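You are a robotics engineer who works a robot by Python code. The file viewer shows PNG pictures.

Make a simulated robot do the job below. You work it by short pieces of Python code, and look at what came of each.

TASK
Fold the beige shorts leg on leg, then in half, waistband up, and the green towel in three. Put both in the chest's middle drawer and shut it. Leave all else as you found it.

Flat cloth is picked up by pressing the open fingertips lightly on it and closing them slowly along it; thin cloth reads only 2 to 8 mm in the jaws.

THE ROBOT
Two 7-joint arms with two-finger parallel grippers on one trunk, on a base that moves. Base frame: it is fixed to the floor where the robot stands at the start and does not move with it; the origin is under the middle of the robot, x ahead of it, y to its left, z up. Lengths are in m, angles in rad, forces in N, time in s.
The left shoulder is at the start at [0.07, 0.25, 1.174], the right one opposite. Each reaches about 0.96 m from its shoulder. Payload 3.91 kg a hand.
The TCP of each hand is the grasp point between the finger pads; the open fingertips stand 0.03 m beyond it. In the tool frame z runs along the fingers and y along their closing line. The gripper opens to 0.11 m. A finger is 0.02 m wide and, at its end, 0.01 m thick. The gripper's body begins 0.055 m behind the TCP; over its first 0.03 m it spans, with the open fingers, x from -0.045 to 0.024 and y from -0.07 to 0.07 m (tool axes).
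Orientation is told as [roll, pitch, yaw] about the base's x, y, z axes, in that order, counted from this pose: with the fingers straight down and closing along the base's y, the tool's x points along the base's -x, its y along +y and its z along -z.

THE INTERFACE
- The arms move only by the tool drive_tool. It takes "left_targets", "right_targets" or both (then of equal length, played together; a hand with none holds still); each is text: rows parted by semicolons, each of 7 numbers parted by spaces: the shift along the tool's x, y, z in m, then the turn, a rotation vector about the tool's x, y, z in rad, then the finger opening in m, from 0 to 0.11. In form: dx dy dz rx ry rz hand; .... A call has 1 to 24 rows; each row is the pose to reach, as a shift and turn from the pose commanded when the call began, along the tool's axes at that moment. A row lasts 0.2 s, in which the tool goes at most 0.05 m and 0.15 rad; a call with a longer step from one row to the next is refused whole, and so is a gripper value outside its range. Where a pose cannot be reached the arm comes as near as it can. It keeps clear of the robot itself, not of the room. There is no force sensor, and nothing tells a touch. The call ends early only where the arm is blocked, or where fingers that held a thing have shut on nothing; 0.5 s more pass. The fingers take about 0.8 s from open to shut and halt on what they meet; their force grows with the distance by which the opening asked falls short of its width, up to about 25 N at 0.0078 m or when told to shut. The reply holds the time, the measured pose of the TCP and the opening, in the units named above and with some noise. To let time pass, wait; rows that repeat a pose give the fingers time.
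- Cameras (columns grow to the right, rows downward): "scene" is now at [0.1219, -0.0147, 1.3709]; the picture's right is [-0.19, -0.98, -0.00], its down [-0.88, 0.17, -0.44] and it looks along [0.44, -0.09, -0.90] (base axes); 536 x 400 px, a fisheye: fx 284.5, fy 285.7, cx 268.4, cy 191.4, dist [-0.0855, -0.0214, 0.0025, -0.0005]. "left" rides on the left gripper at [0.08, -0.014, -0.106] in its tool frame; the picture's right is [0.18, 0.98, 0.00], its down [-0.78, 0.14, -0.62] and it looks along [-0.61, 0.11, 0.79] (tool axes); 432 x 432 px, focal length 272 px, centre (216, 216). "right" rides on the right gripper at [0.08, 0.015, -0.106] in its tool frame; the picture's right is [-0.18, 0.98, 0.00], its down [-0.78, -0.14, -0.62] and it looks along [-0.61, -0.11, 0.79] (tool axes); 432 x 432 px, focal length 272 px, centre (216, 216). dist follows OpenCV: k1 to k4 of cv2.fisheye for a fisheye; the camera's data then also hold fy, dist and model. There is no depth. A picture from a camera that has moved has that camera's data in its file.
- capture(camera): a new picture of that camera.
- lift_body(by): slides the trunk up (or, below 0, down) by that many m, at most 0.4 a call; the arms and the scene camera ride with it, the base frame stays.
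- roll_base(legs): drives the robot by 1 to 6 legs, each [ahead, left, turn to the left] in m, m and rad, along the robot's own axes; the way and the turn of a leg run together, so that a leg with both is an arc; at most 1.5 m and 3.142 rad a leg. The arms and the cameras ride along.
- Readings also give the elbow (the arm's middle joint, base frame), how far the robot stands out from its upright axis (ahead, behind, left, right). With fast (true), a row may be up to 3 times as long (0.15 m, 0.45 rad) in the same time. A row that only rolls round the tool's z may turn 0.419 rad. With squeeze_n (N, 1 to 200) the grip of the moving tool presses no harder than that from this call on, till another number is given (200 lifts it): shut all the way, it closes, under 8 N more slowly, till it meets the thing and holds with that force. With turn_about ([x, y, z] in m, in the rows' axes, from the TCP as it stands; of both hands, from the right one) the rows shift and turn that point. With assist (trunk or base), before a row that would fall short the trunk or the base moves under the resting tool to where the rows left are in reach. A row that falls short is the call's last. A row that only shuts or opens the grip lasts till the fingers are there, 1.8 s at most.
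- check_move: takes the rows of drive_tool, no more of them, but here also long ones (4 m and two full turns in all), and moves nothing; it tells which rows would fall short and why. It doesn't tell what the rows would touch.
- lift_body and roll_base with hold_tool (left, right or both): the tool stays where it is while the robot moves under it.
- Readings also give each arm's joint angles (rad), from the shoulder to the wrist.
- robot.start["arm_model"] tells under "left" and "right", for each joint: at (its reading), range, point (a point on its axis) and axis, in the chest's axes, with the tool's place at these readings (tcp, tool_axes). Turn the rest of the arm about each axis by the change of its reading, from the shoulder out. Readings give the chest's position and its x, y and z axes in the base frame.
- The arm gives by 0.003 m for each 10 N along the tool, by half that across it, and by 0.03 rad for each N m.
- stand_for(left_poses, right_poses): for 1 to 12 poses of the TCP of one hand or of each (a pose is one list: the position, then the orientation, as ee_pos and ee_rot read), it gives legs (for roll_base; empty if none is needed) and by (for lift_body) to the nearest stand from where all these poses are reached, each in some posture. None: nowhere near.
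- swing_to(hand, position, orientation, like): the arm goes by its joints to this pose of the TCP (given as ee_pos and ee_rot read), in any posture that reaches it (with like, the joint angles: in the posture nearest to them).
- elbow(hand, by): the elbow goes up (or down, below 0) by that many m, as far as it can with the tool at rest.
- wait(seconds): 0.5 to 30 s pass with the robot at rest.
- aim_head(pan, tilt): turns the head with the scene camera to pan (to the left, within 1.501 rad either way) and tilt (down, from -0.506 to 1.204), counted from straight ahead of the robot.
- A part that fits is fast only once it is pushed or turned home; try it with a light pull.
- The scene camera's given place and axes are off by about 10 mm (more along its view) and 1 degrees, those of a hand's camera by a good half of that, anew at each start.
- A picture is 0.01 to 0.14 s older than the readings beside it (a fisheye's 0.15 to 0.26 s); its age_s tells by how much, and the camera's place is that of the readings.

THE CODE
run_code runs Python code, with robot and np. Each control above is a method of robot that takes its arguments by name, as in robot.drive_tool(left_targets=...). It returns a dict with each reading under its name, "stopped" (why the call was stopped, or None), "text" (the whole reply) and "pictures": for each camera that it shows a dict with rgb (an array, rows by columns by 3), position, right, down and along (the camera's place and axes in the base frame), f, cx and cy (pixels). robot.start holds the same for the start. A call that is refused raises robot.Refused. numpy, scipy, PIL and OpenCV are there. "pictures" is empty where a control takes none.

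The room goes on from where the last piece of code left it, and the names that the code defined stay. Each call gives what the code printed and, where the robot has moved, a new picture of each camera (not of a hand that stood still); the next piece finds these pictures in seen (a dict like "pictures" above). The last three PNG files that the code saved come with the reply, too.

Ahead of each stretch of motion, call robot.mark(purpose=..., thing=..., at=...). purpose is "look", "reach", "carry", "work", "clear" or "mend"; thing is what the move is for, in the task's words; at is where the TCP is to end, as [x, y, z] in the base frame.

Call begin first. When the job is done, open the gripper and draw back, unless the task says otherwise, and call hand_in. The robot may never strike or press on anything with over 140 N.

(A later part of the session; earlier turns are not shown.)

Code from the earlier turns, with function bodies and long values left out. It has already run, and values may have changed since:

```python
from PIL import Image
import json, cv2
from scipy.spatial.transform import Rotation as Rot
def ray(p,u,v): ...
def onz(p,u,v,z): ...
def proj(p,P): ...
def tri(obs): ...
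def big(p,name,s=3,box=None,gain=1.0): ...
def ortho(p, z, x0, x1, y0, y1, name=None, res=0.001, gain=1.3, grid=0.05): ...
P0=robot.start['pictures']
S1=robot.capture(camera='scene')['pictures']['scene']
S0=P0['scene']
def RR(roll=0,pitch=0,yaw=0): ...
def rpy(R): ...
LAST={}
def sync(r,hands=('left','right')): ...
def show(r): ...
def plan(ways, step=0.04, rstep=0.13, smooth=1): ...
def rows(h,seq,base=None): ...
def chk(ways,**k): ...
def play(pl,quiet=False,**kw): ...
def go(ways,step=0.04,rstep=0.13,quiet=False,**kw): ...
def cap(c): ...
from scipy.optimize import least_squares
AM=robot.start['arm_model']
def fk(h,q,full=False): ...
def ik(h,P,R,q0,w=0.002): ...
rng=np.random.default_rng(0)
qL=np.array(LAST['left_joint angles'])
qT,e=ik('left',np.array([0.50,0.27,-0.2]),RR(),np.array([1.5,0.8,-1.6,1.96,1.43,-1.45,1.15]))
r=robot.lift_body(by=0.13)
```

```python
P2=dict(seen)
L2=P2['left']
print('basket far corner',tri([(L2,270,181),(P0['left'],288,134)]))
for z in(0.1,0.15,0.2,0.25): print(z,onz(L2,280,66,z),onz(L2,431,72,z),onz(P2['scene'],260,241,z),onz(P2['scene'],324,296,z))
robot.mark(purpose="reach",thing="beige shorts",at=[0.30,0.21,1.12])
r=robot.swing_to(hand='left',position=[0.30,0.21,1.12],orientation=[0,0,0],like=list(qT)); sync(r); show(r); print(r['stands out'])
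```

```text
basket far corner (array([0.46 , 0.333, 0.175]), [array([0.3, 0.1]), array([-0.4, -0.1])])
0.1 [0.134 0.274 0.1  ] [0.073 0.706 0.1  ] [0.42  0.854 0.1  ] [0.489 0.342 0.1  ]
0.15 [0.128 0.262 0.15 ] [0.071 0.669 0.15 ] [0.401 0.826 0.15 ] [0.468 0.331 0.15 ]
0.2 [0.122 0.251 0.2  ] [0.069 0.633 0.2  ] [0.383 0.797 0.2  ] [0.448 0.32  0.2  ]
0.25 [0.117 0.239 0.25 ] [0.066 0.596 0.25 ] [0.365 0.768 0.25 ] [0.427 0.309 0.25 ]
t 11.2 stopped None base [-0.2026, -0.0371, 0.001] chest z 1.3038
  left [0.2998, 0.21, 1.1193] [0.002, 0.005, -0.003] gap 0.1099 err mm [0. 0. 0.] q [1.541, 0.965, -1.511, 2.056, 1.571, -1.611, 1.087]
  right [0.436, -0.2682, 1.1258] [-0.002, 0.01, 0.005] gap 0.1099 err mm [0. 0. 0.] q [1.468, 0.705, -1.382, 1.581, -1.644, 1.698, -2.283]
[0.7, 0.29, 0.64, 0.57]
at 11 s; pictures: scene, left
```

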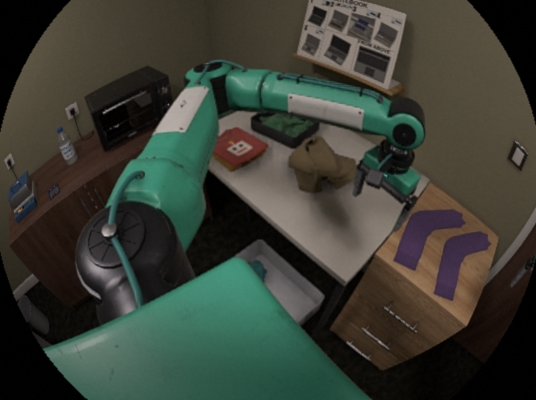

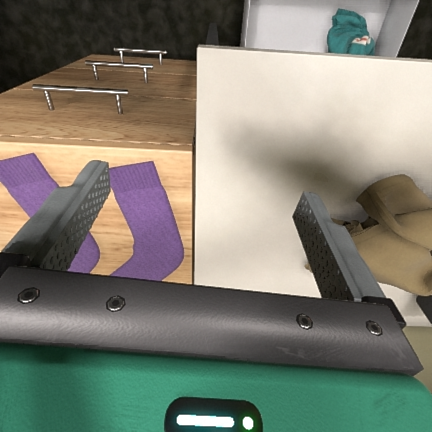

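```python
P3=dict(seen)
def legs_to(x,y,th,cur=None):
    bx,by,bt=cur if cur is not None else LAST['robot x, y, heading']
    d=np.array([x-bx,y-by]); c,s=np.cos(bt),np.sin(bt)
    return [c*d[0]+s*d[1],-s*d[0]+c*d[1],th-bt]
lg=legs_to(-0.235,0.43,0.105); print(lg)
# an arc with a turn ends rotated by half of the turn: pre-compensate
a=-lg[2]/2; lg2=[np.cos(a)*lg[0]-np.sin(a)*lg[1],np.sin(a)*lg[0]+np.cos(a)*lg[1],lg[2]]; print(lg2)
robot.mark(purpose="reach",thing="beige shorts",at=[0.24,0.73,1.12])
r=robot.roll_base(legs=[[-0.02,0.468,0.104]]); sync(r); show(r)
r=robot.aim_head(pan=0.05,tilt=0.85); sync(r)
S4=cap('scene'); big(S4,'s.png',3,gain=1.3)
```

```text
[np.float64(-0.031932883877851335), np.float64(0.46713216644461947), 0.104]
[np.float64(-0.007609793297884908), np.float64(0.4681605077812133), 0.104]
t 14.4 stopped None base [-0.2497, 0.4223, 0.097] chest z 1.3037
  left [0.2305, 0.7203, 1.1196] [0.002, 0.005, 0.094] gap 0.1099 err mm [0. 0. 0.] q [1.541, 0.967, -1.511, 2.056, 1.571, -1.611, 1.087]
  right [0.4126, 0.2578, 1.1261] [-0.003, 0.01, 0.101] gap 0.1099 err mm [0. 0. 0.] q [1.468, 0.705, -1.382, 1.581, -1.644, 1.698, -2.283]
at 16 s; pictures: scene, right, left, s.png
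```

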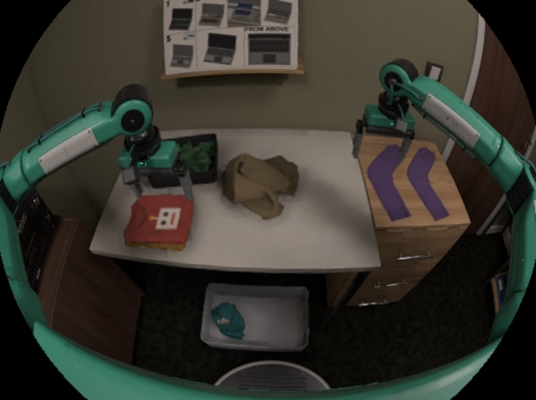

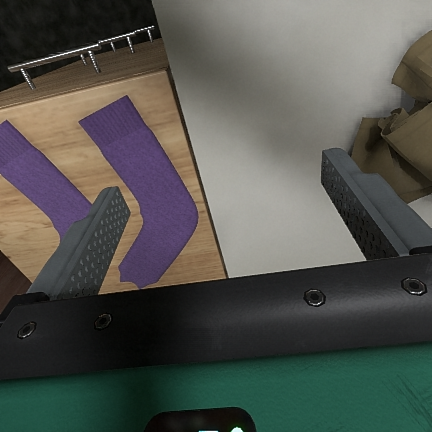

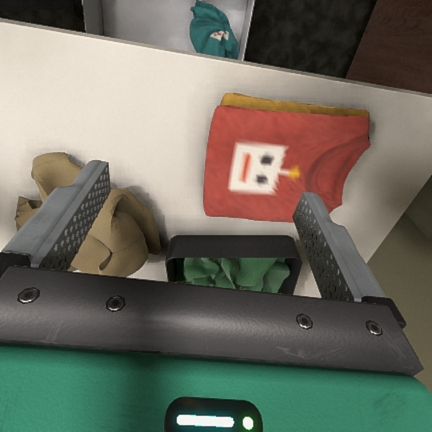

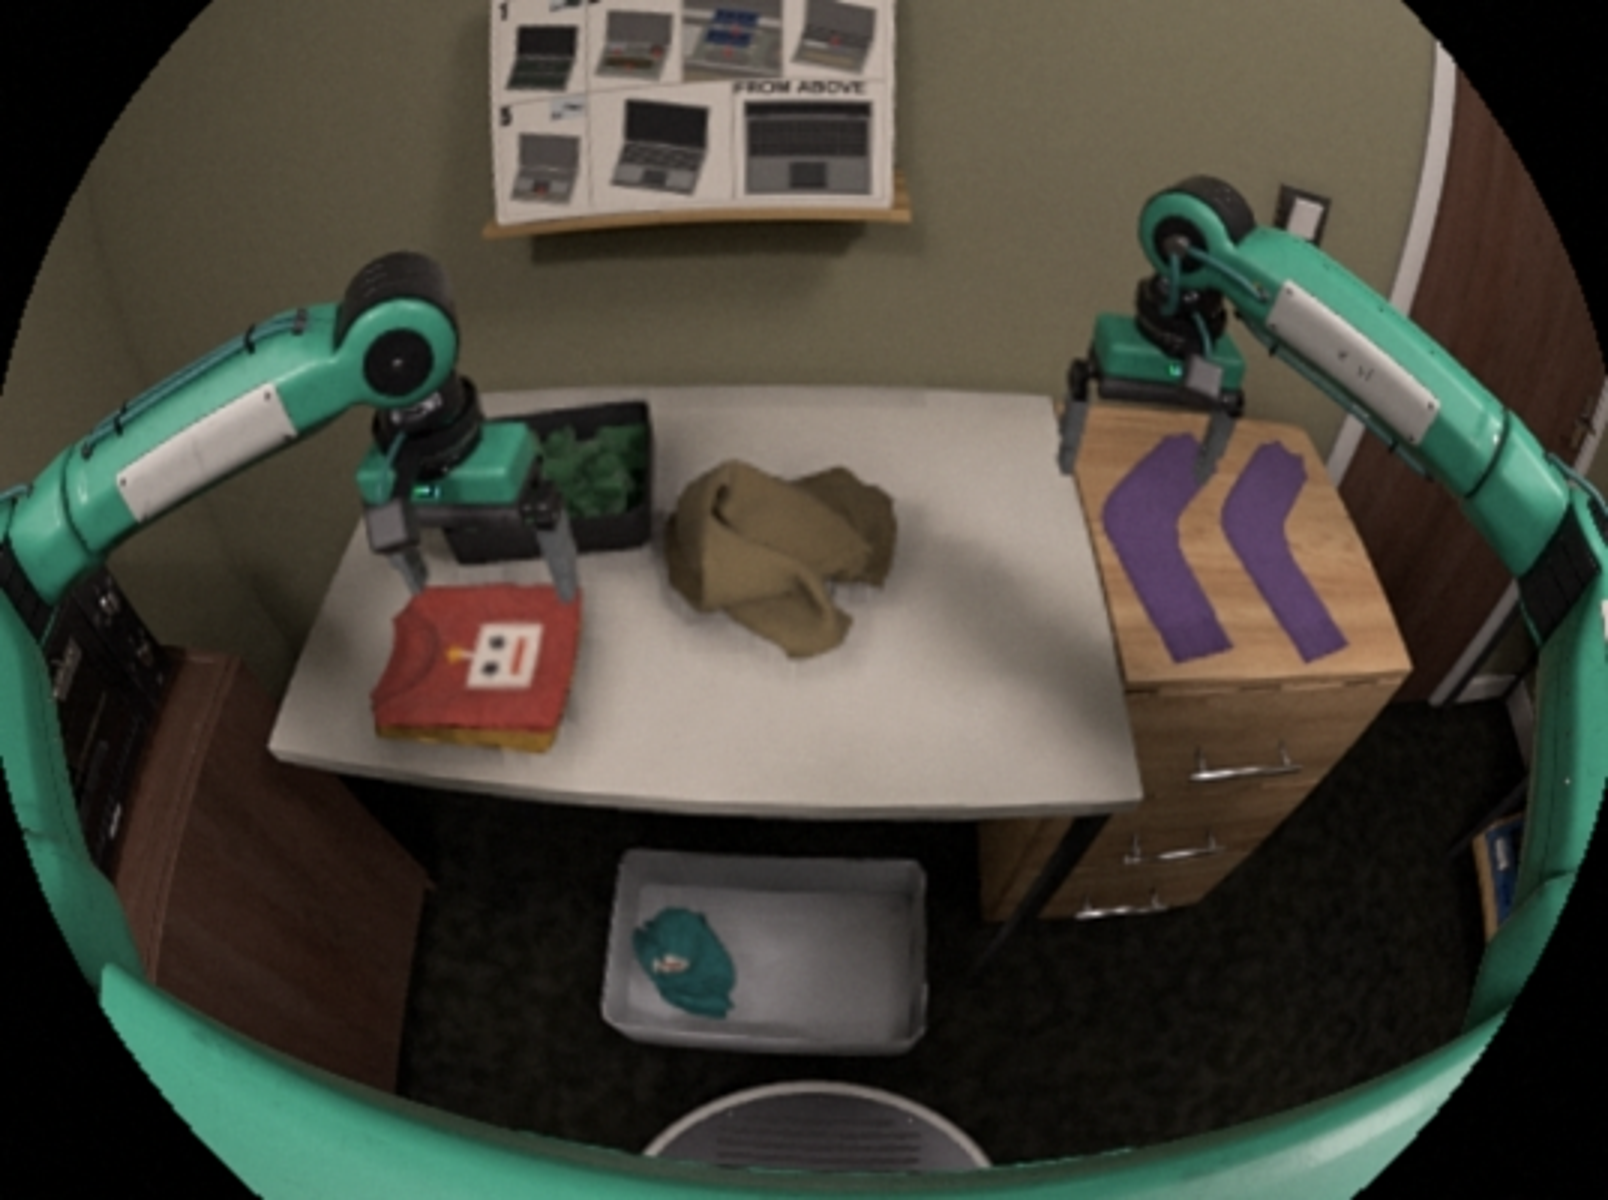

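```python
def capn(c,n=4):
    ps=[cap(c) for i in range(n)]; p=dict(ps[0])
    p['rgb']=np.mean([q['rgb'].astype(float) for q in ps],0).round().astype(np.uint8)
    for k in('position','right','down','along'): p[k]=np.mean([q[k] for q in ps],0)
    return p
P4={c:capn(c) for c in('scene','left','right')}
big(P4['left'],'l.png',3); big(P4['right'],'r.png',3,gain=1.3); big(P3['left'],'l3.png',3)
print(LAST['clock'],robot.capture(camera='scene')['text'])
```

```text
16.1 taken
at 16 s; pictures: l.png, r.png, l3.png
```

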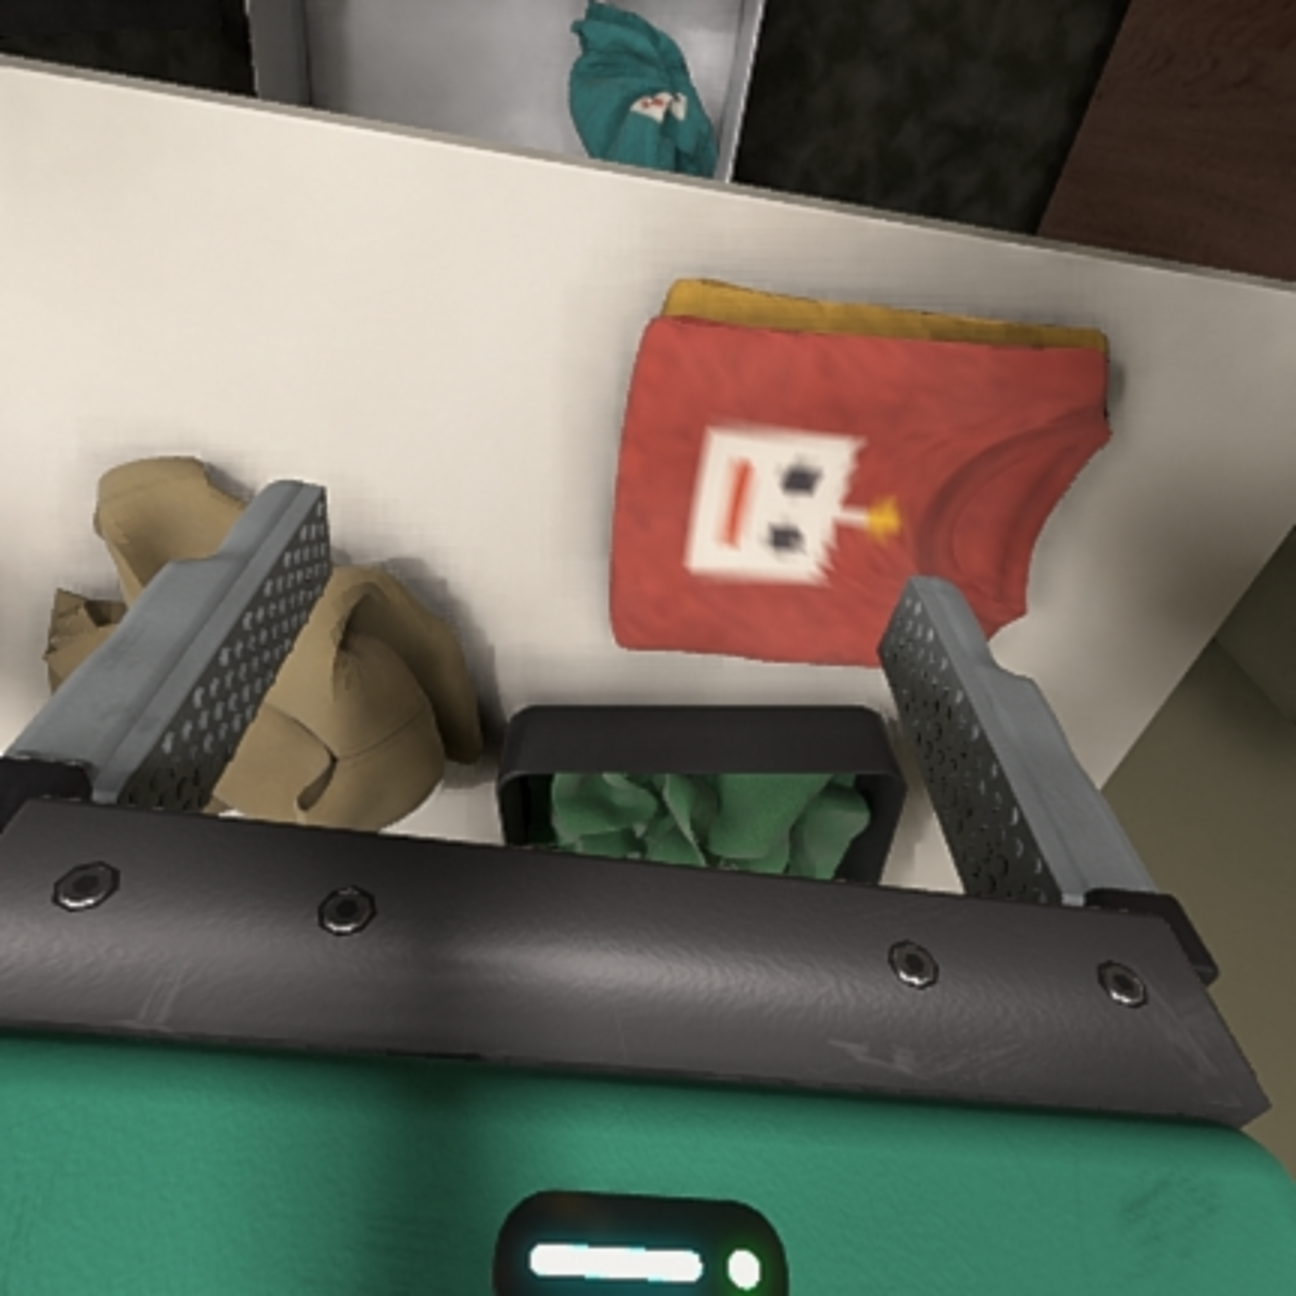

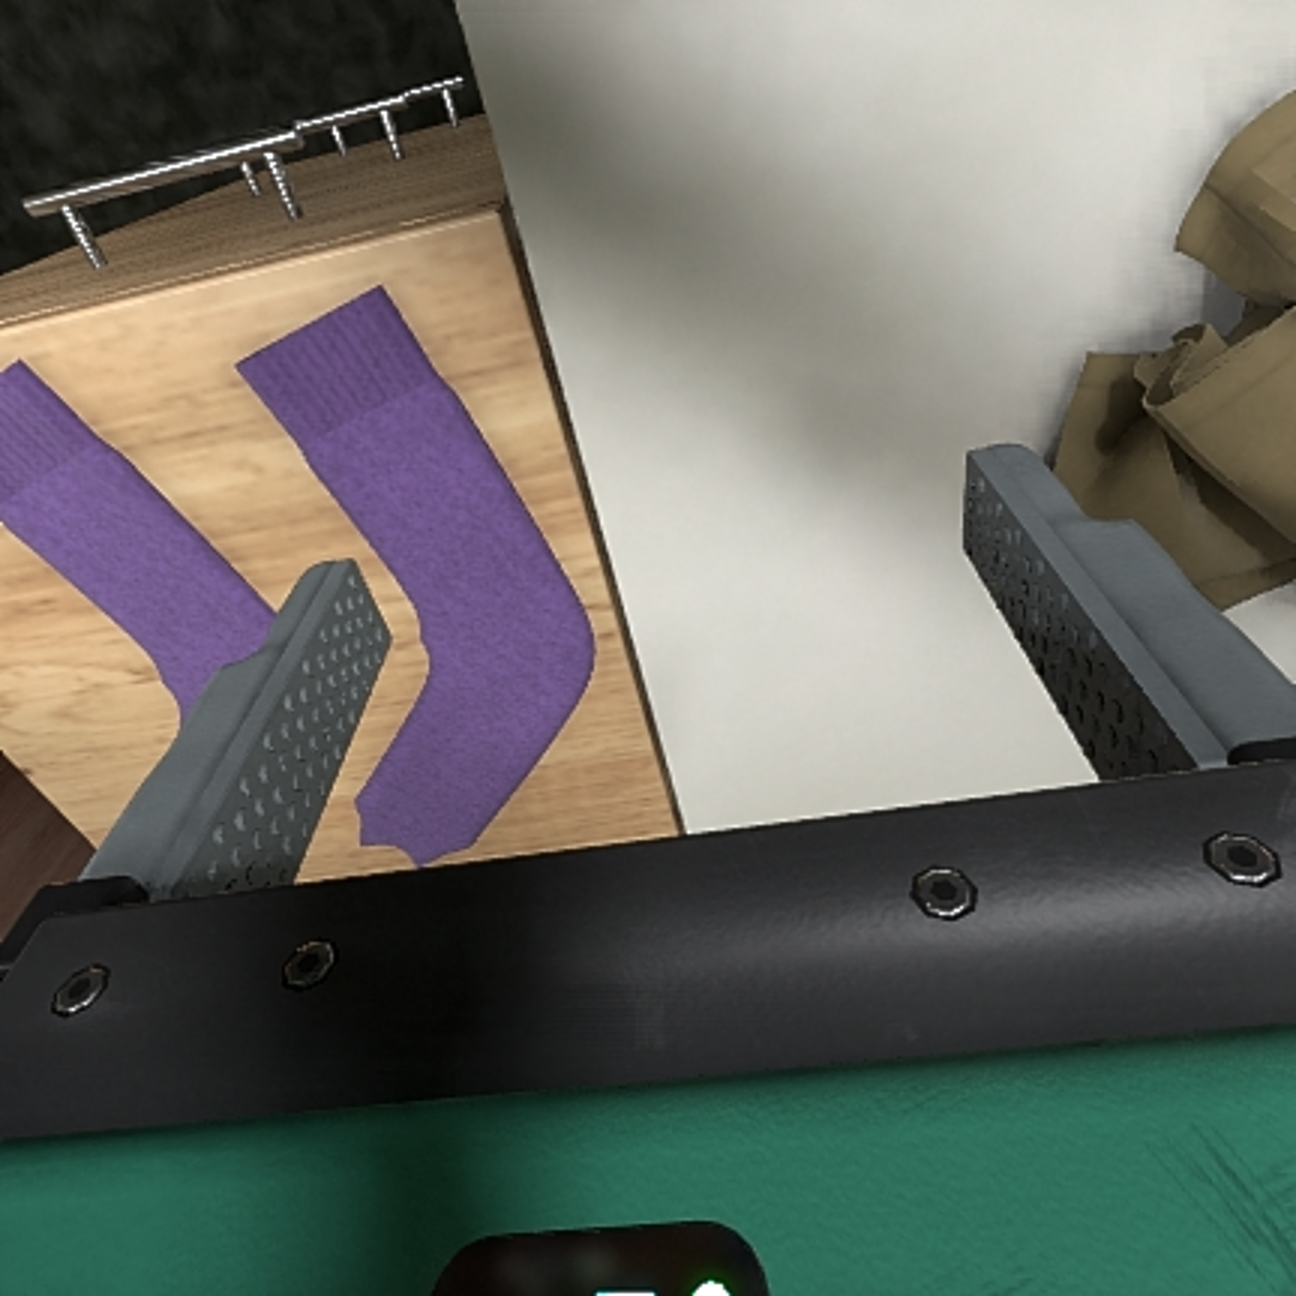

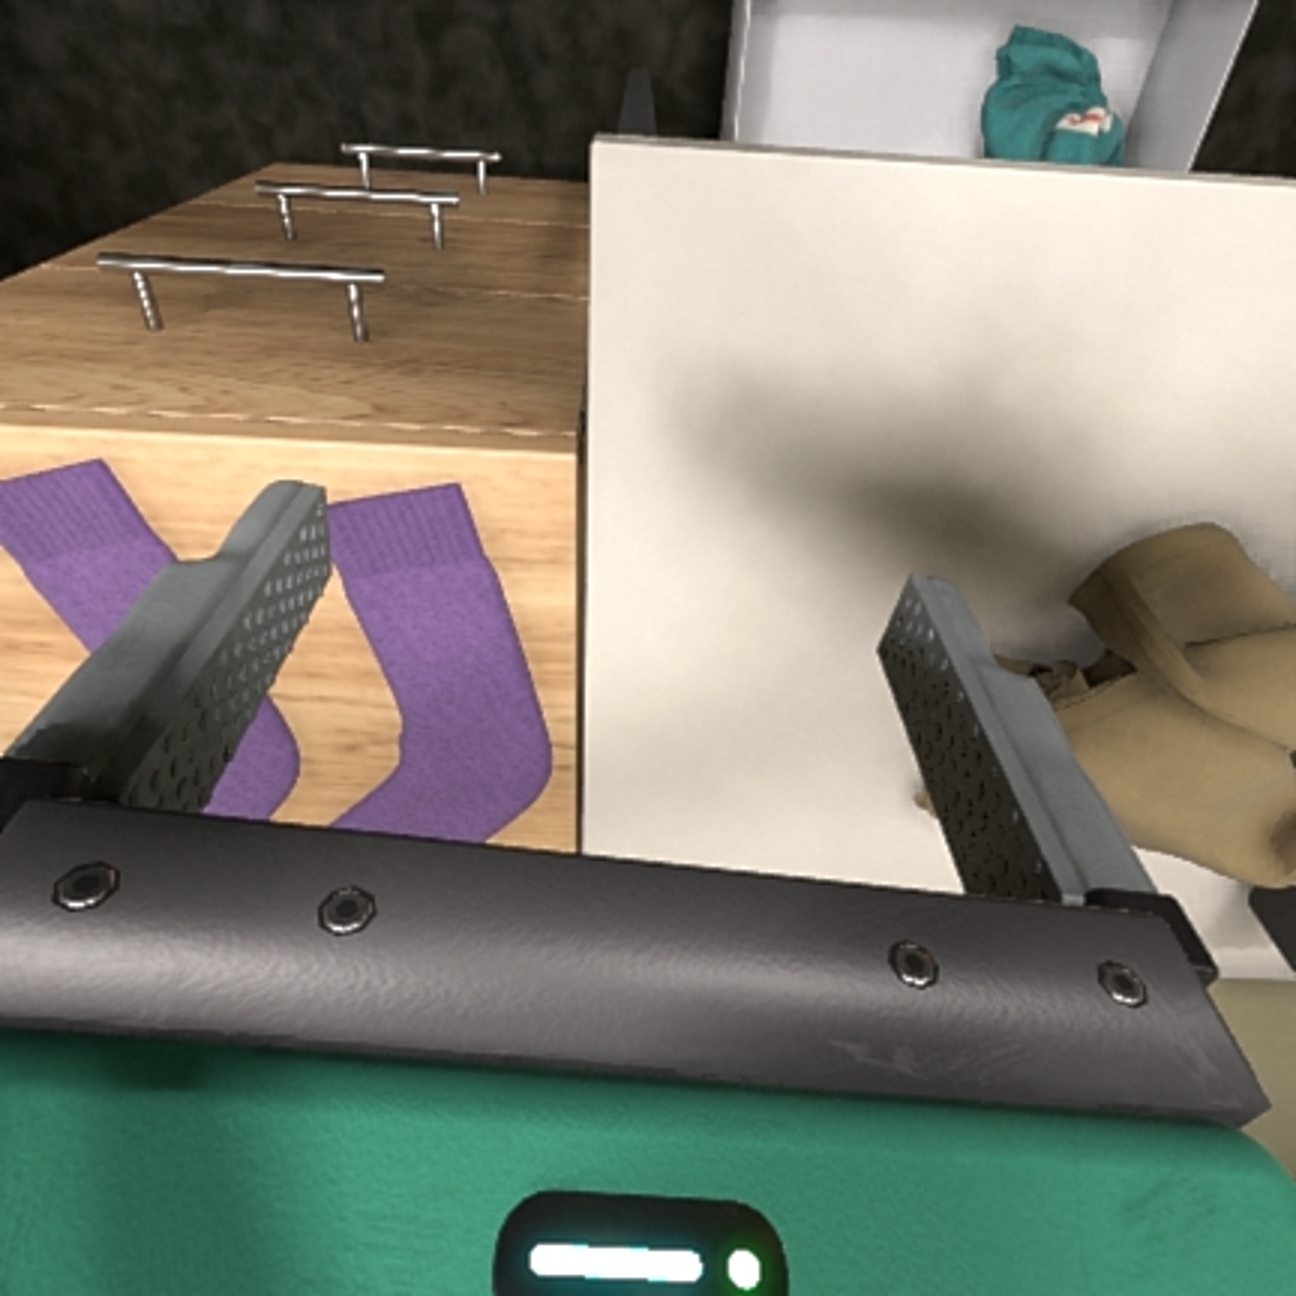

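```python
V={'S0':(S0,'scene',0),'S1':(S1,'scene',0),'S4':(P4['scene'],'scene',2),'R0':(P0['right'],'right',0),'L0':(P0['left'],'left',0),'L3':(P3['left'],'left',1),'L4':(P4['left'],'left',2),'R4':(P4['right'],'right',2),'R2':(P2['right'],'right',1),'L2':(P2['left'],'left',1)}
OB={'S0':dict(a1=(520,589),a2=(614,537),a3=(646,226),a4=(611,214),b1=(755,524),b2=(847,468),b3=(801,187),b4=(761,178),cFR=(999,476),cBR=(812,148),tBR=(427,245),hTL=(659,704),hTR=(853,647),hML=(698,772),hMR=(843,730),hLL=(720,813),hLR=(835,779)),
'S1':dict(a1=(1112,881),a2=(1200,922),a3=(1412,715),a4=(1398,678),b1=(1270,1013),b2=(1342,1035),b3=(1499,790),b4=(1488,755),cFR=(1384,1116),cBR=(1526,765),tBR=(1277,551),tFL=(394,414),e1=(545,442),e2=(570,430)),
'S4':dict(a1=(1176,662),a2=(1232,649),b1=(1307,663),b2=(1349,649),cFR=(1411,668),tFR=(1142,797),tFL=(270,748),tBR=(1052,397),e1=(490,668),e2=(495,644),hTL=(1193,777),hTR=(1300,768),hML=(1124,861),hMR=(1225,850),hLL=(1077,915),hLR=(1168,906)),
'R4':dict(a1=(382,285),a2=(236,366),a3=(360,844),a4=(420,867),b1=(20,359),hTR=(26,208),hTL=(302,141),hML=(407,102),hLL=(463,82)),
'L3':dict(a1=(460,483),b1=(102,459),tFR=(593,141),hTR=(99,260),hTL=(384,275),hMR=(256,188),hML=(459,200),hLR=(341,149),hLL=(500,157)),
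'L4':dict(e1=(800,478),e2=(785,540)),'R0':dict(b3=(932,708),b4=(1017,741)),
'L0':dict(hMR=(115,319),hML=(485,342),hLR=(297,216),hLL=(541,232),hTL=(322,698)),
'R2':dict(b2=(1033,240),b1=(1238,112),cFR=(762,230))}
def corr(p,c,st=None):
    q=dict(p); M=np.array([p['right'],p['down'],p['along']]).T
    U,_,Vt=np.linalg.svd(M); M=U@Vt
    pos=np.array(p['position'])+M@c[:3]; M=M@Rot.from_rotvec(c[3:6]).as_matrix()
    if st is not None:
        Rz=Rot.from_rotvec([0,0,st[2]]).as_matrix(); pos=Rz@pos+[st[0],st[1],0]; M=Rz@M
    q['position']=pos; q['right'],q['down'],q['along']=M.T; return q
names=sorted({n for o in OB.values() for n in o})
X0=np.array([tri([(V[v][0],o[n][0]/3,o[n][1]/3) for v,o in OB.items() if n in o])[0] for n in names])
for i,n in enumerate(names):
    if n[0] in 'abct': 
        v=[v for v,o in OB.items() if n in o][0]; X0[i]=onz(V[v][0],OB[v][n][0]/3,OB[v][n][1]/3,0.85)
FT={'left':[((1,-1),(326,487)),((-1,-1),(331,572)),((1,1),(912,576)),((-1,1),(878,650))],'right':[((1,-1),(354,560)),((-1,-1),(392,637)),((1,1),(967,452)),((-1,1),(964,550))]}
TP={h:(np.array(robot.start[h+'_ee_pos']),RR(*robot.start[h+'_ee_rot'])) for h in FT}
ci={'scene':0,'left':1,'right':2}
def res(x,verbose=False):
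    C=x[:18].reshape(3,6); ST=np.r_[np.zeros(3),x[18:24]].reshape(3,3); zc,zt,hw,tz=x[24:28]; X=x[28:].reshape(-1,3); r=[]
    for v,o in OB.items():
        p=corr(V[v][0],C[ci[V[v][1]]],ST[2] if V[v][2]==2 else ST[1] if V[v][2]==1 else None)
        e=proj(p,X[[names.index(n) for n in o]])-np.array(list(o.values()))/3
        if verbose: print(v,np.round(np.sqrt((e**2).mean()),2),np.round(np.abs(e).max(),2))
        r+=list(e.ravel()/0.8)
    for h in FT:
        p=corr(P0[h],C[ci[h]])
        for (sx,sy),uv in FT[h]:
            e=proj(p,TP[h][0]+TP[h][1]@[sx*hw,sy*0.055,tz])-np.array(uv)/3
            if verbose: print(h,e)
            r+=list(e/1.5)
    for i,n in enumerate(names):
        if n[0] in 'ab': r.append((X[i,2]-zc-0.002)/0.001)
        if n[0]=='c': r.append((X[i,2]-zc)/0.002)
        if n[0]=='t': r.append((X[i,2]-zt)/0.002)
    r+=list(C[0]/[.01,.01,.015,.017,.017,.017])+list((C[1:]/[.005,.005,.007,.01,.01,.01]).ravel())+list(x[18:24]/0.003)+[(hw-.01)/.002,(tz-.03)/.001,(zc-zt)/0.01]
    return np.array(r)
s=least_squares(res,np.r_[np.zeros(24),.85,.85,.01,.03,X0.ravel()],loss='soft_l1')
res(s.x,True); CAL={k:s.x[:18].reshape(3,6)[i] for k,i in ci.items()}
np.set_printoptions(precision=4)
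print(CAL,s.x[18:28]); FP=dict(zip(names,s.x[28:].reshape(-1,3)))
for n in names: print(n,FP[n])
```

```text
S0 0.38 0.86
S1 0.34 0.87
S4 0.5 1.14
R4 0.5 1.08
L3 0.5 1.49
L4 0.26 0.42
R0 0.13 0.18
L0 0.46 1.03
R2 0.25 0.45
left [-0.775  0.3  ]
left [0.096 0.937]
left [-0.187 -0.806]
left [ 0.202 -0.366]
right [0.352 0.192]
right [0.603 0.715]
right [-0.785 -0.126]
right [-1.118 -1.538]
{'scene': array([-0.0005, -0.0045,  0.0077,  0.0063, -0.0032,  0.0103]), 'left': array([ 0.0074, -0.0053, -0.001 , -0.0046, -0.008 ,  0.01  ]), 'right': array([-0.0005, -0.002 ,  0.0056, -0.0006, -0.0097,  0.0144])} [ 0.002  -0.0008 -0.0008  0.0017  0.001   0.0003  0.845   0.8487  0.0093  0.0293]
a1 [0.4168 0.1375 0.8472]
a2 [0.4438 0.0616 0.8474]
a3 [0.784  0.0115 0.847 ]
a4 [0.8145 0.047  0.8469]
b1 [ 0.432  -0.038   0.8469]
b2 [ 0.4631 -0.1124  0.847 ]
b3 [ 0.8062 -0.145   0.847 ]
b4 [ 0.8321 -0.1094  0.8469]
cBR [ 0.8799 -0.1732  0.8451]
cFR [ 0.4384 -0.2234  0.8442]
e1 [0.2928 0.8133 0.884 ]
e2 [0.3258 0.8194 0.8812]
hLL [0.3663 0.0649 0.206 ]
hLR [ 0.3825 -0.1007  0.2151]
hML [0.3679 0.0635 0.4452]
hMR [ 0.3829 -0.1028  0.4526]
hTL [0.3687 0.0645 0.6966]
hTR [ 0.386  -0.1045  0.6954]
tBR [0.8437 0.248  0.8489]
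tFL [0.1618 1.0708 0.849 ]
tFR [0.2598 0.1861 0.8482]
at 16 s; pictures: none, as the robot has not moved
```

```python
ZT=0.848
def C(p,c): return corr(p,CAL[c])
def shot(n=3,cams=('scene','left','right')): return {c:C(capn(c,n),c) for c in cams}
def crop(p,box,s=8,gain=1.6,gam=1.0):
    a=p['rgb'].astype(float)/255; a=np.clip(a*gain,0,1)**gam
    im=Image.fromarray((a*255).astype(np.uint8)).crop(box); return im.resize((int(im.width*s),int(im.height*s)),Image.BICUBIC)
def sheet(ims,name,cols=2):
    w=max(i.width for i in ims); h=max(i.height for i in ims); n=len(ims); rws=-(-n//cols)
    o=Image.new('RGB',(w*cols,h*rws))
    for k,i in enumerate(ims): o.paste(i,((k%cols)*w,(k//cols)*h))
    o.save(name)
sheet([crop(P4['scene'],(210,140,310,230),7,2),crop(S1,(235,118,335,208),7,2),crop(S0,(0,145,100,235),7,2),crop(P2['scene'],(275,120,375,210),7,2)],'a.png')
sheet([crop(P4['right'],(332,20,432,210),5,1.6),crop(P3['left'],(300,160,432,310),6,1.2)],'b.png')
crop(P4['left'],(0,140,180,290),6,1.2).save('c.png')
```

```text
at 16 s; pictures: a.png, b.png, c.png
```

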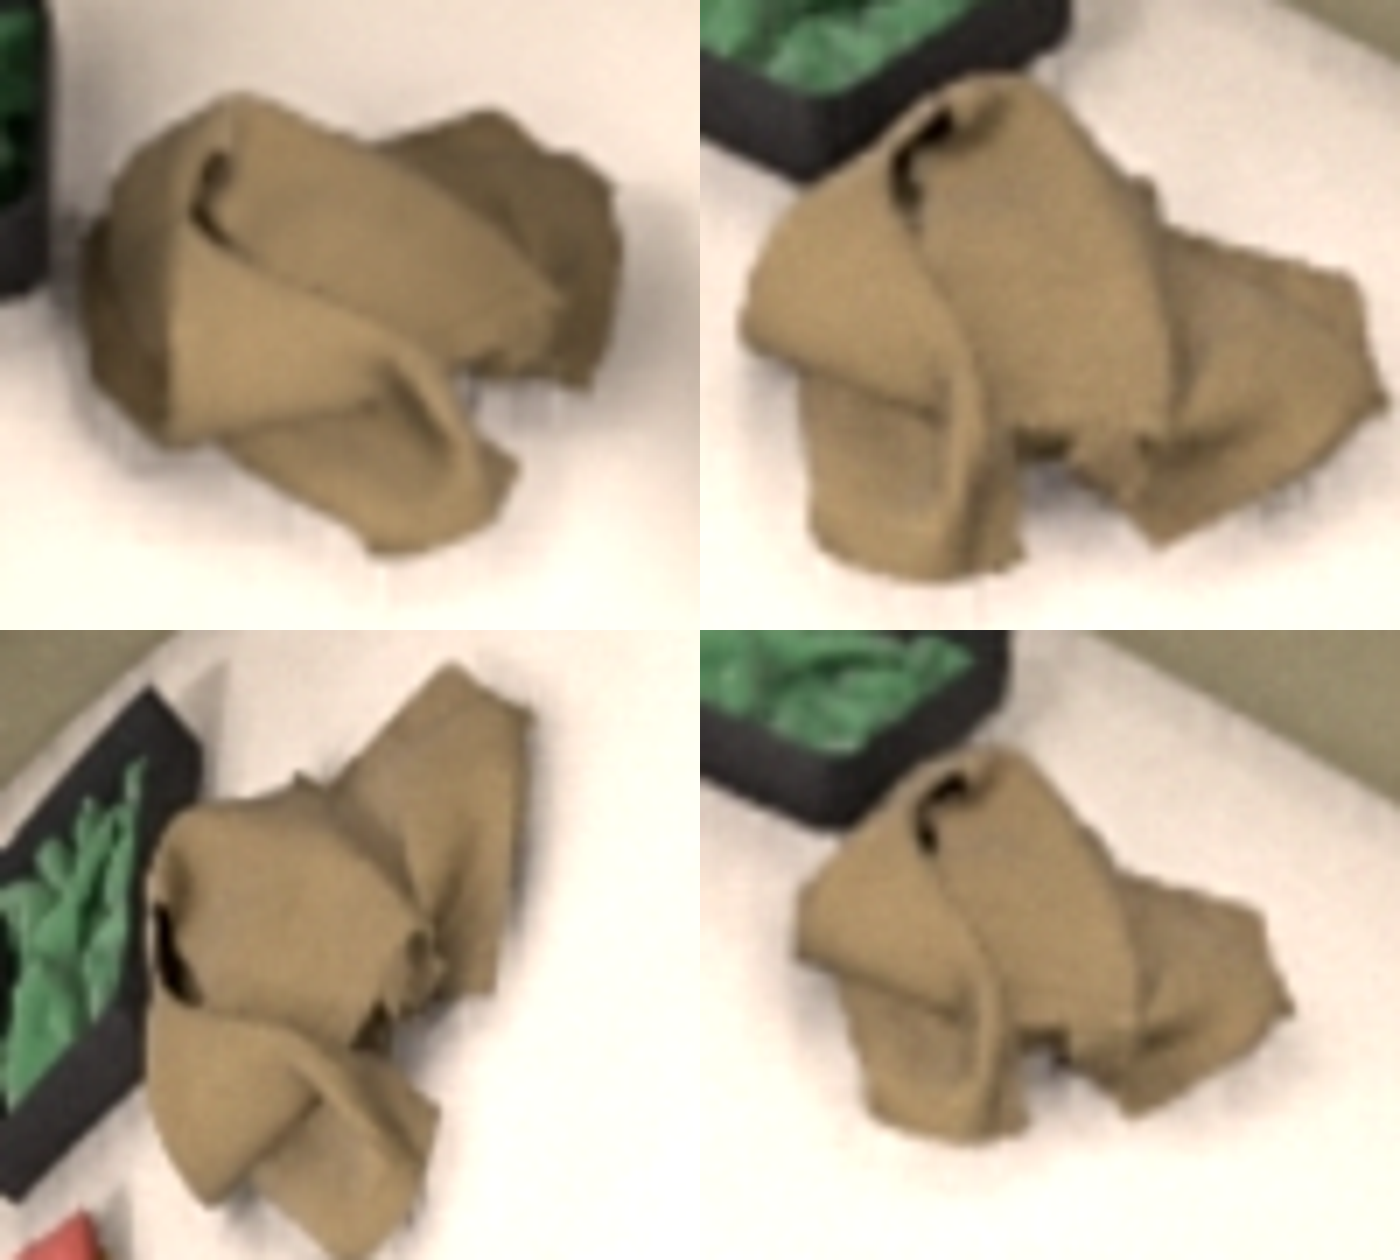

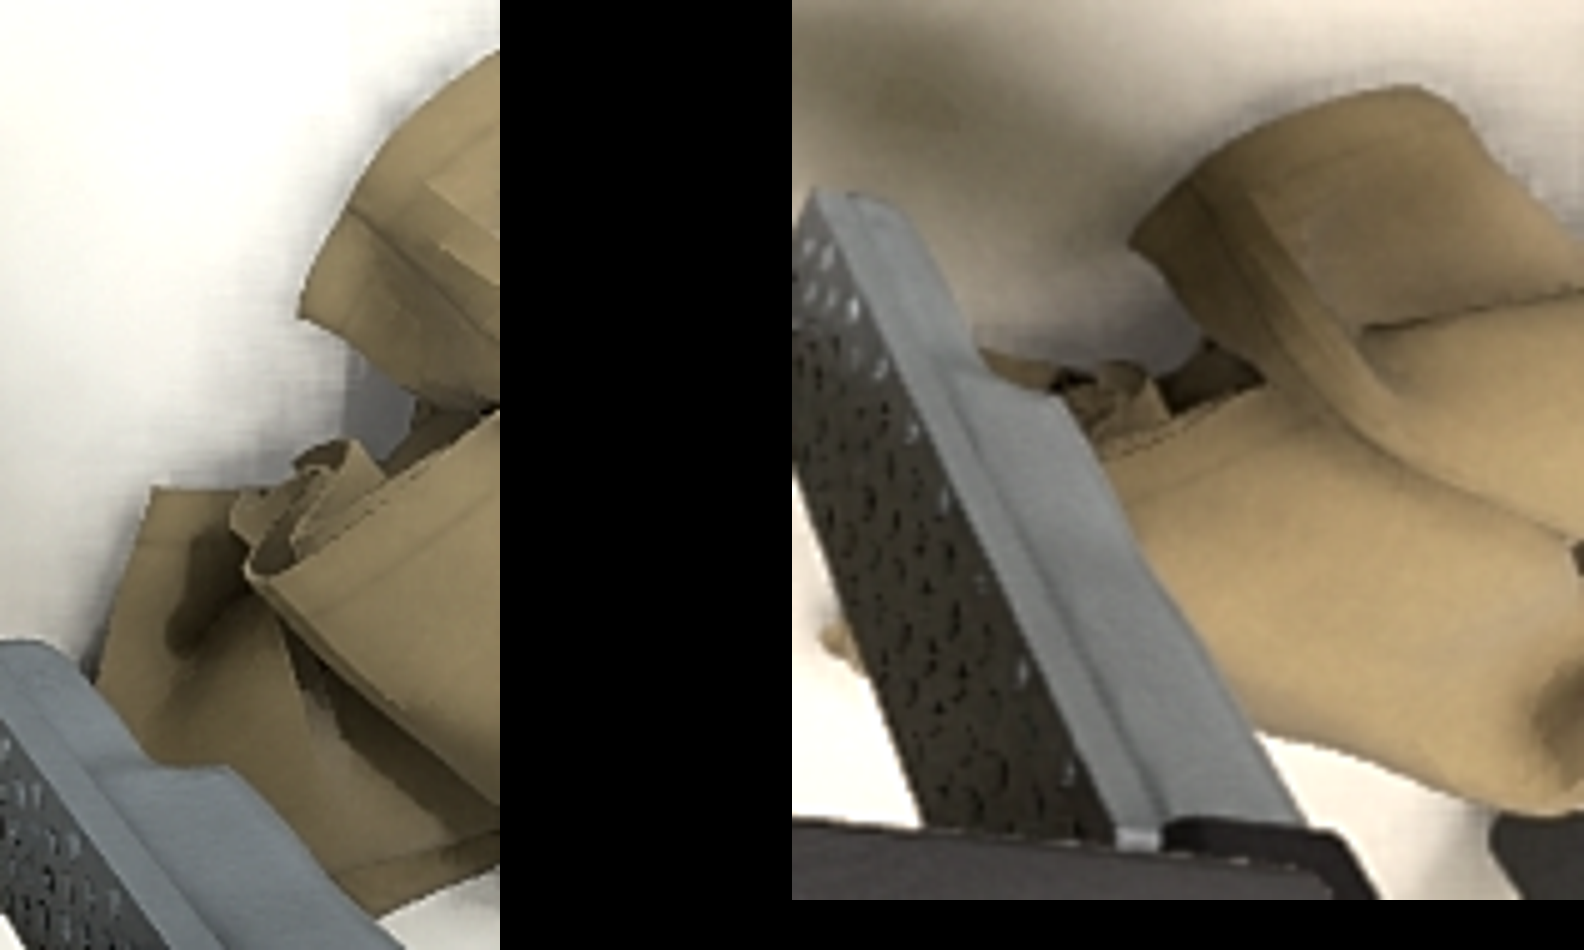

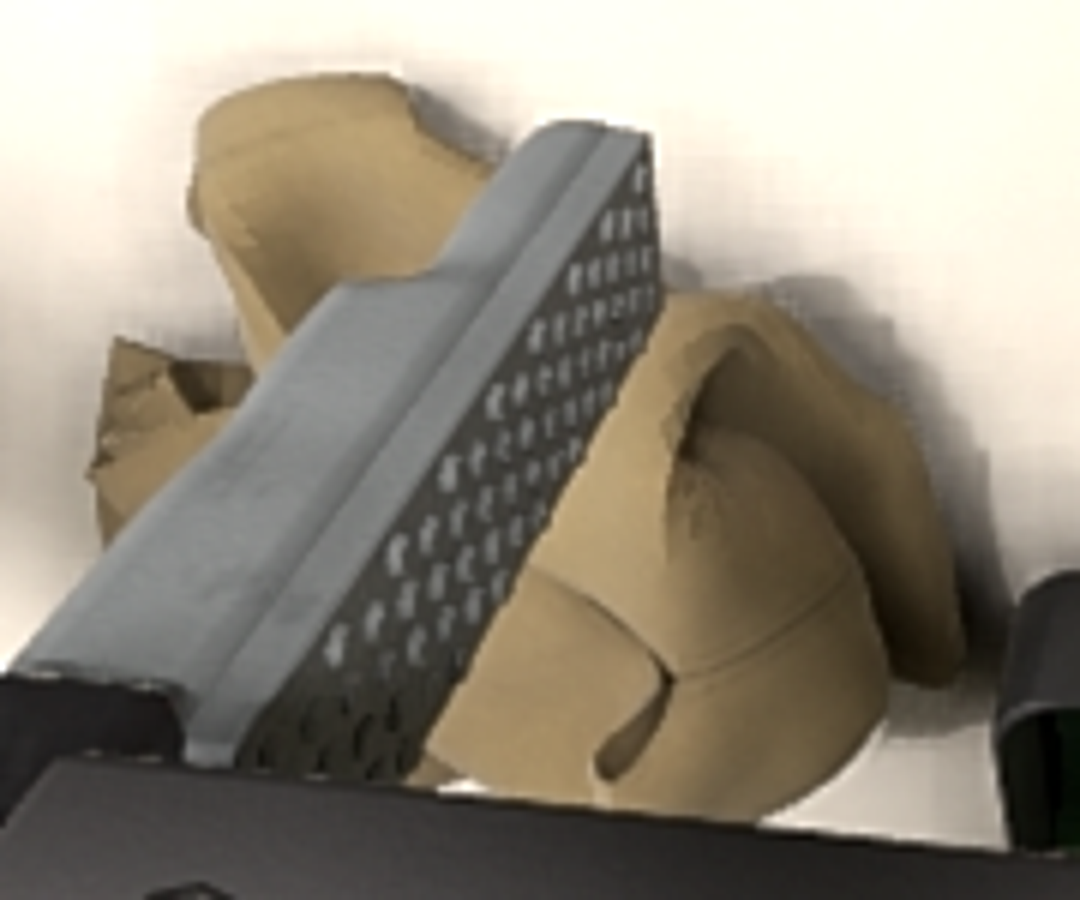

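```python
robot.mark(purpose="reach",thing="beige shorts",at=[0.42,0.47,1.03])
r=go({'right':[([0.42,0.47,1.03],RR(0,0,0.25))]})
P5=shot()
big(P5['right'],'r.png',3,gain=1.4)
```

```text
t 18.4 stopped None base [-0.2497, 0.4223, 0.095] chest z 1.3036
  left [0.2307, 0.72, 1.1196] [0.002, 0.005, 0.094] gap 0.1099 err mm [-0.3  0.6  0. ] q [1.541, 0.967, -1.511, 2.058, 1.571, -1.611, 1.087]
  right [0.4188, 0.4707, 1.0315] [-0.002, -0.002, 0.248] gap 0.1099 err mm [-1.2  0.7  1.5] q [1.381, 0.236, -1.477, 1.272, -1.768, 1.56, -2.262]
at 18 s; pictures: scene, right, r.png
```

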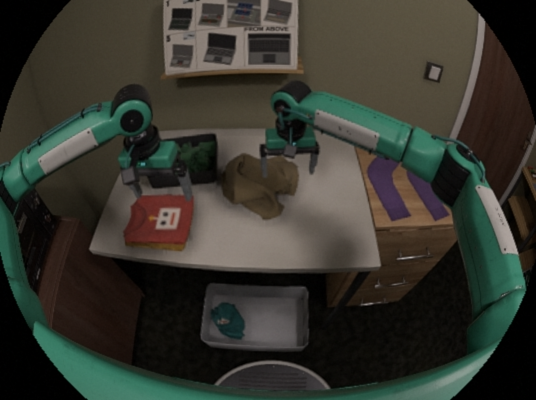

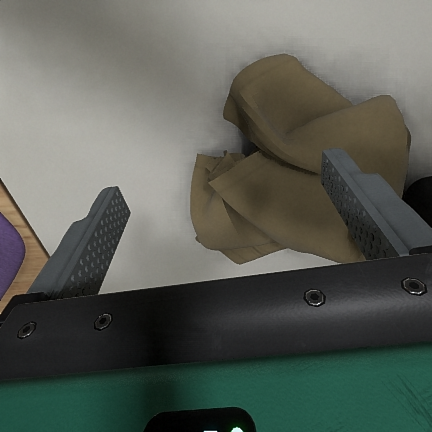

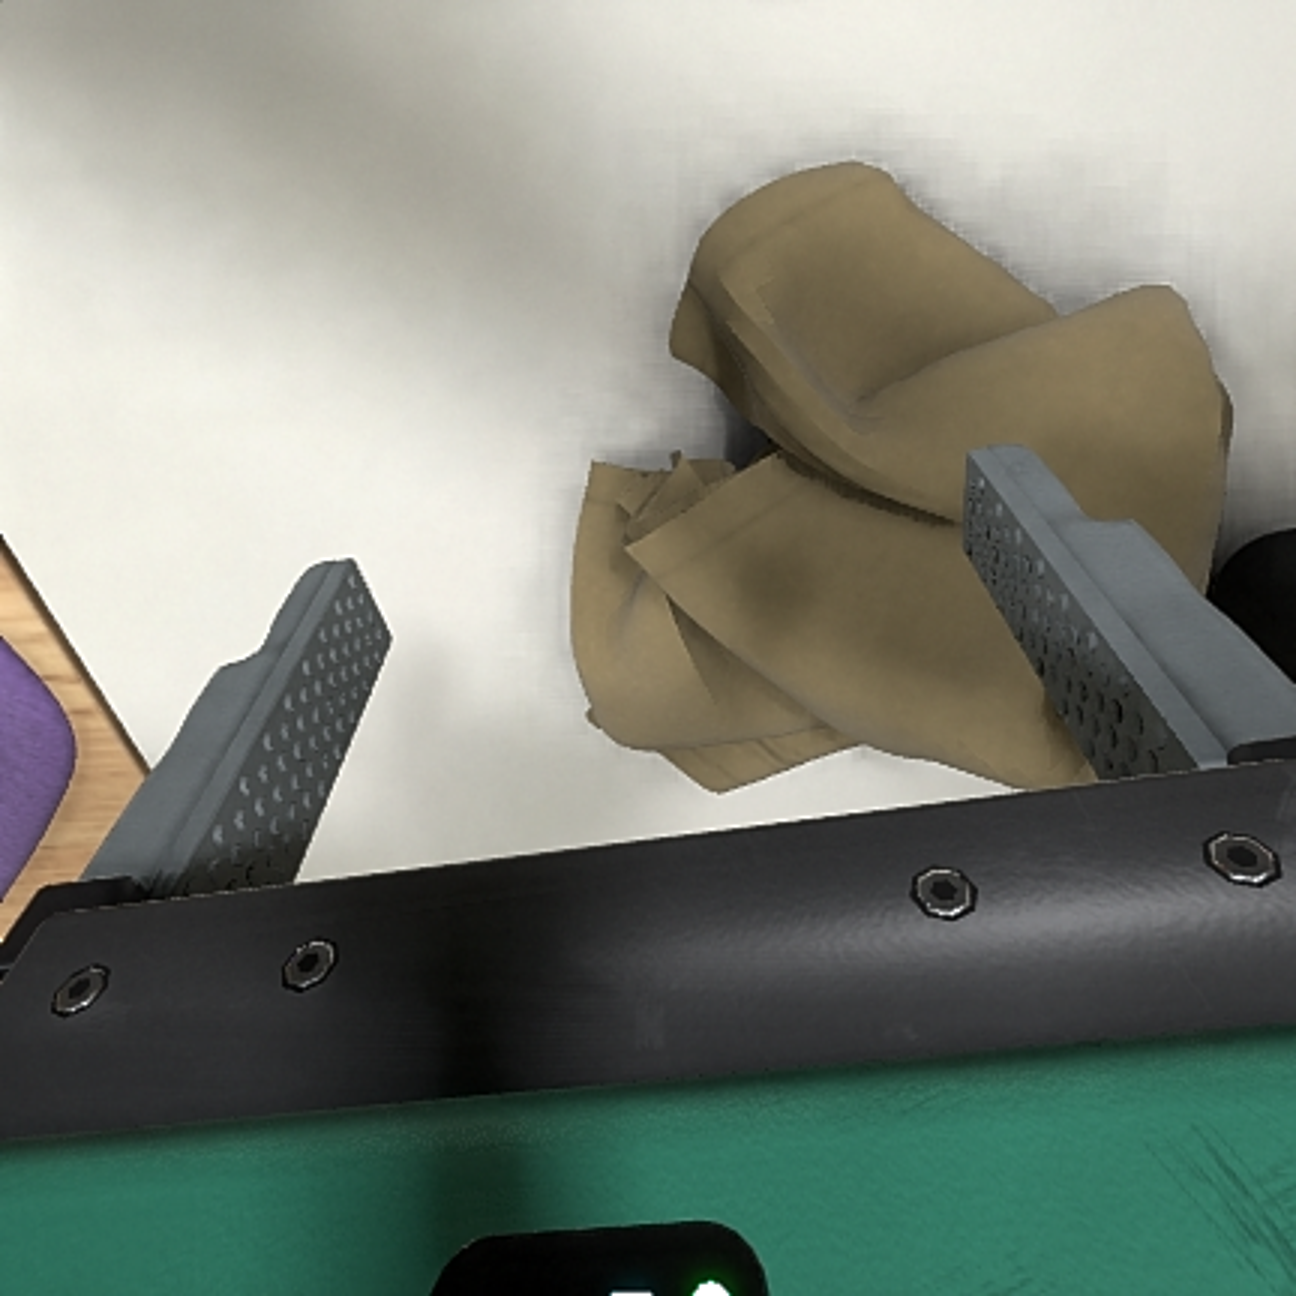

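```python
def enh(p,box,s=7,clip=3.0):
    lab=cv2.cvtColor(p['rgb'],cv2.COLOR_RGB2LAB); x0,y0,x1,y1=box; lab=lab[y0:y1,x0:x1].copy()
    lab=cv2.resize(lab,None,fx=s,fy=s,interpolation=cv2.INTER_CUBIC)
    l=lab[...,0].astype(np.float32); l=l+1.5*(l-cv2.GaussianBlur(l,(0,0),3*s))
    lo,hi=np.percentile(l,[1,70]); lab[...,0]=np.clip((l-lo)/(hi-lo+1e-6)*200+20,0,255)
    return Image.fromarray(cv2.cvtColor(lab,cv2.COLOR_LAB2RGB))
P5['right']=C(capn('right',10),'right')
enh(P5['right'],(180,40,420,280),6).save('a.png')
S4c=C(P4['scene'],'scene'); S1c=C(S1,'scene'); S0c=C(S0,'scene'); R4c=C(P4['right'],'right'); R5=P5['right']; L4c=C(P4['left'],'left')
print('near right corner',tri([(R5,592/3,461/3),(R4c,332+152/5,20+487/5),(S4c,210+590/7,140+385/7),(S1c,235+460/7,118+548/7)]))
print('far corner',tri([(R5,720/3,793/3),(S4c,210+492/7,140+108/7),(S0c,450/7,145+33/7),(S1c,235+655/7,118+275/7)]))
print('right corner',tri([(R5,588/3,713/3),(S4c,210+612/7,140+185/7),(S0c,532/7,145+80/7),(S1c,235+690/7,118+403/7)]))
print('hem corner',tri([(R5,625/3,548/3),(R4c,332+250/5,20+575/5),(S4c,210+560/7,140+300/7)]))
print('front hem corner',tri([(R5,671/3,352/3),(R4c,332+300/5,20+317/5),(S4c,210+518/7,140+462/7)]))
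print('top',tri([(S4c,210+235/7,140+95/7),(S1c,235+300/7,118+72/7)]))
ortho(S4c,ZT+0.01,0.15,0.9,0.1,1.1,'o.png',res=0.001,gain=1.5)
```

```text
near right corner (array([0.4731, 0.4496, 0.8541]), [array([-1.4,  1.6]), array([1.8, 1.6]), array([0.2, 0.8]), array([-0.5,  0.5])])
far corner (array([0.645 , 0.515 , 0.8588]), [array([-0.7,  1.3]), array([-0.5,  0.3]), array([-0.8, -0.3]), array([0.3, 1.3])])
right corner (array([0.6008, 0.4502, 0.8553]), [array([-0.1,  3.1]), array([-0.1,  0.5]), array([-0.6,  0.2]), array([0.1, 1.3])])
hem corner (array([0.4874, 0.4642, 0.8879]), [array([-0.3,  0.4]), array([2.7, 2.7]), array([0.7, 1.5])])
front hem corner (array([0.4325, 0.4773, 0.8489]), [array([-0.3,  0.5]), array([0.4, 0. ]), array([0. , 0.2])])
top (array([0.5215, 0.6111, 0.9638]), [array([0. , 0.2]), array([ 0.1, -0.2])])
at 18 s; pictures: a.png, o.png
```

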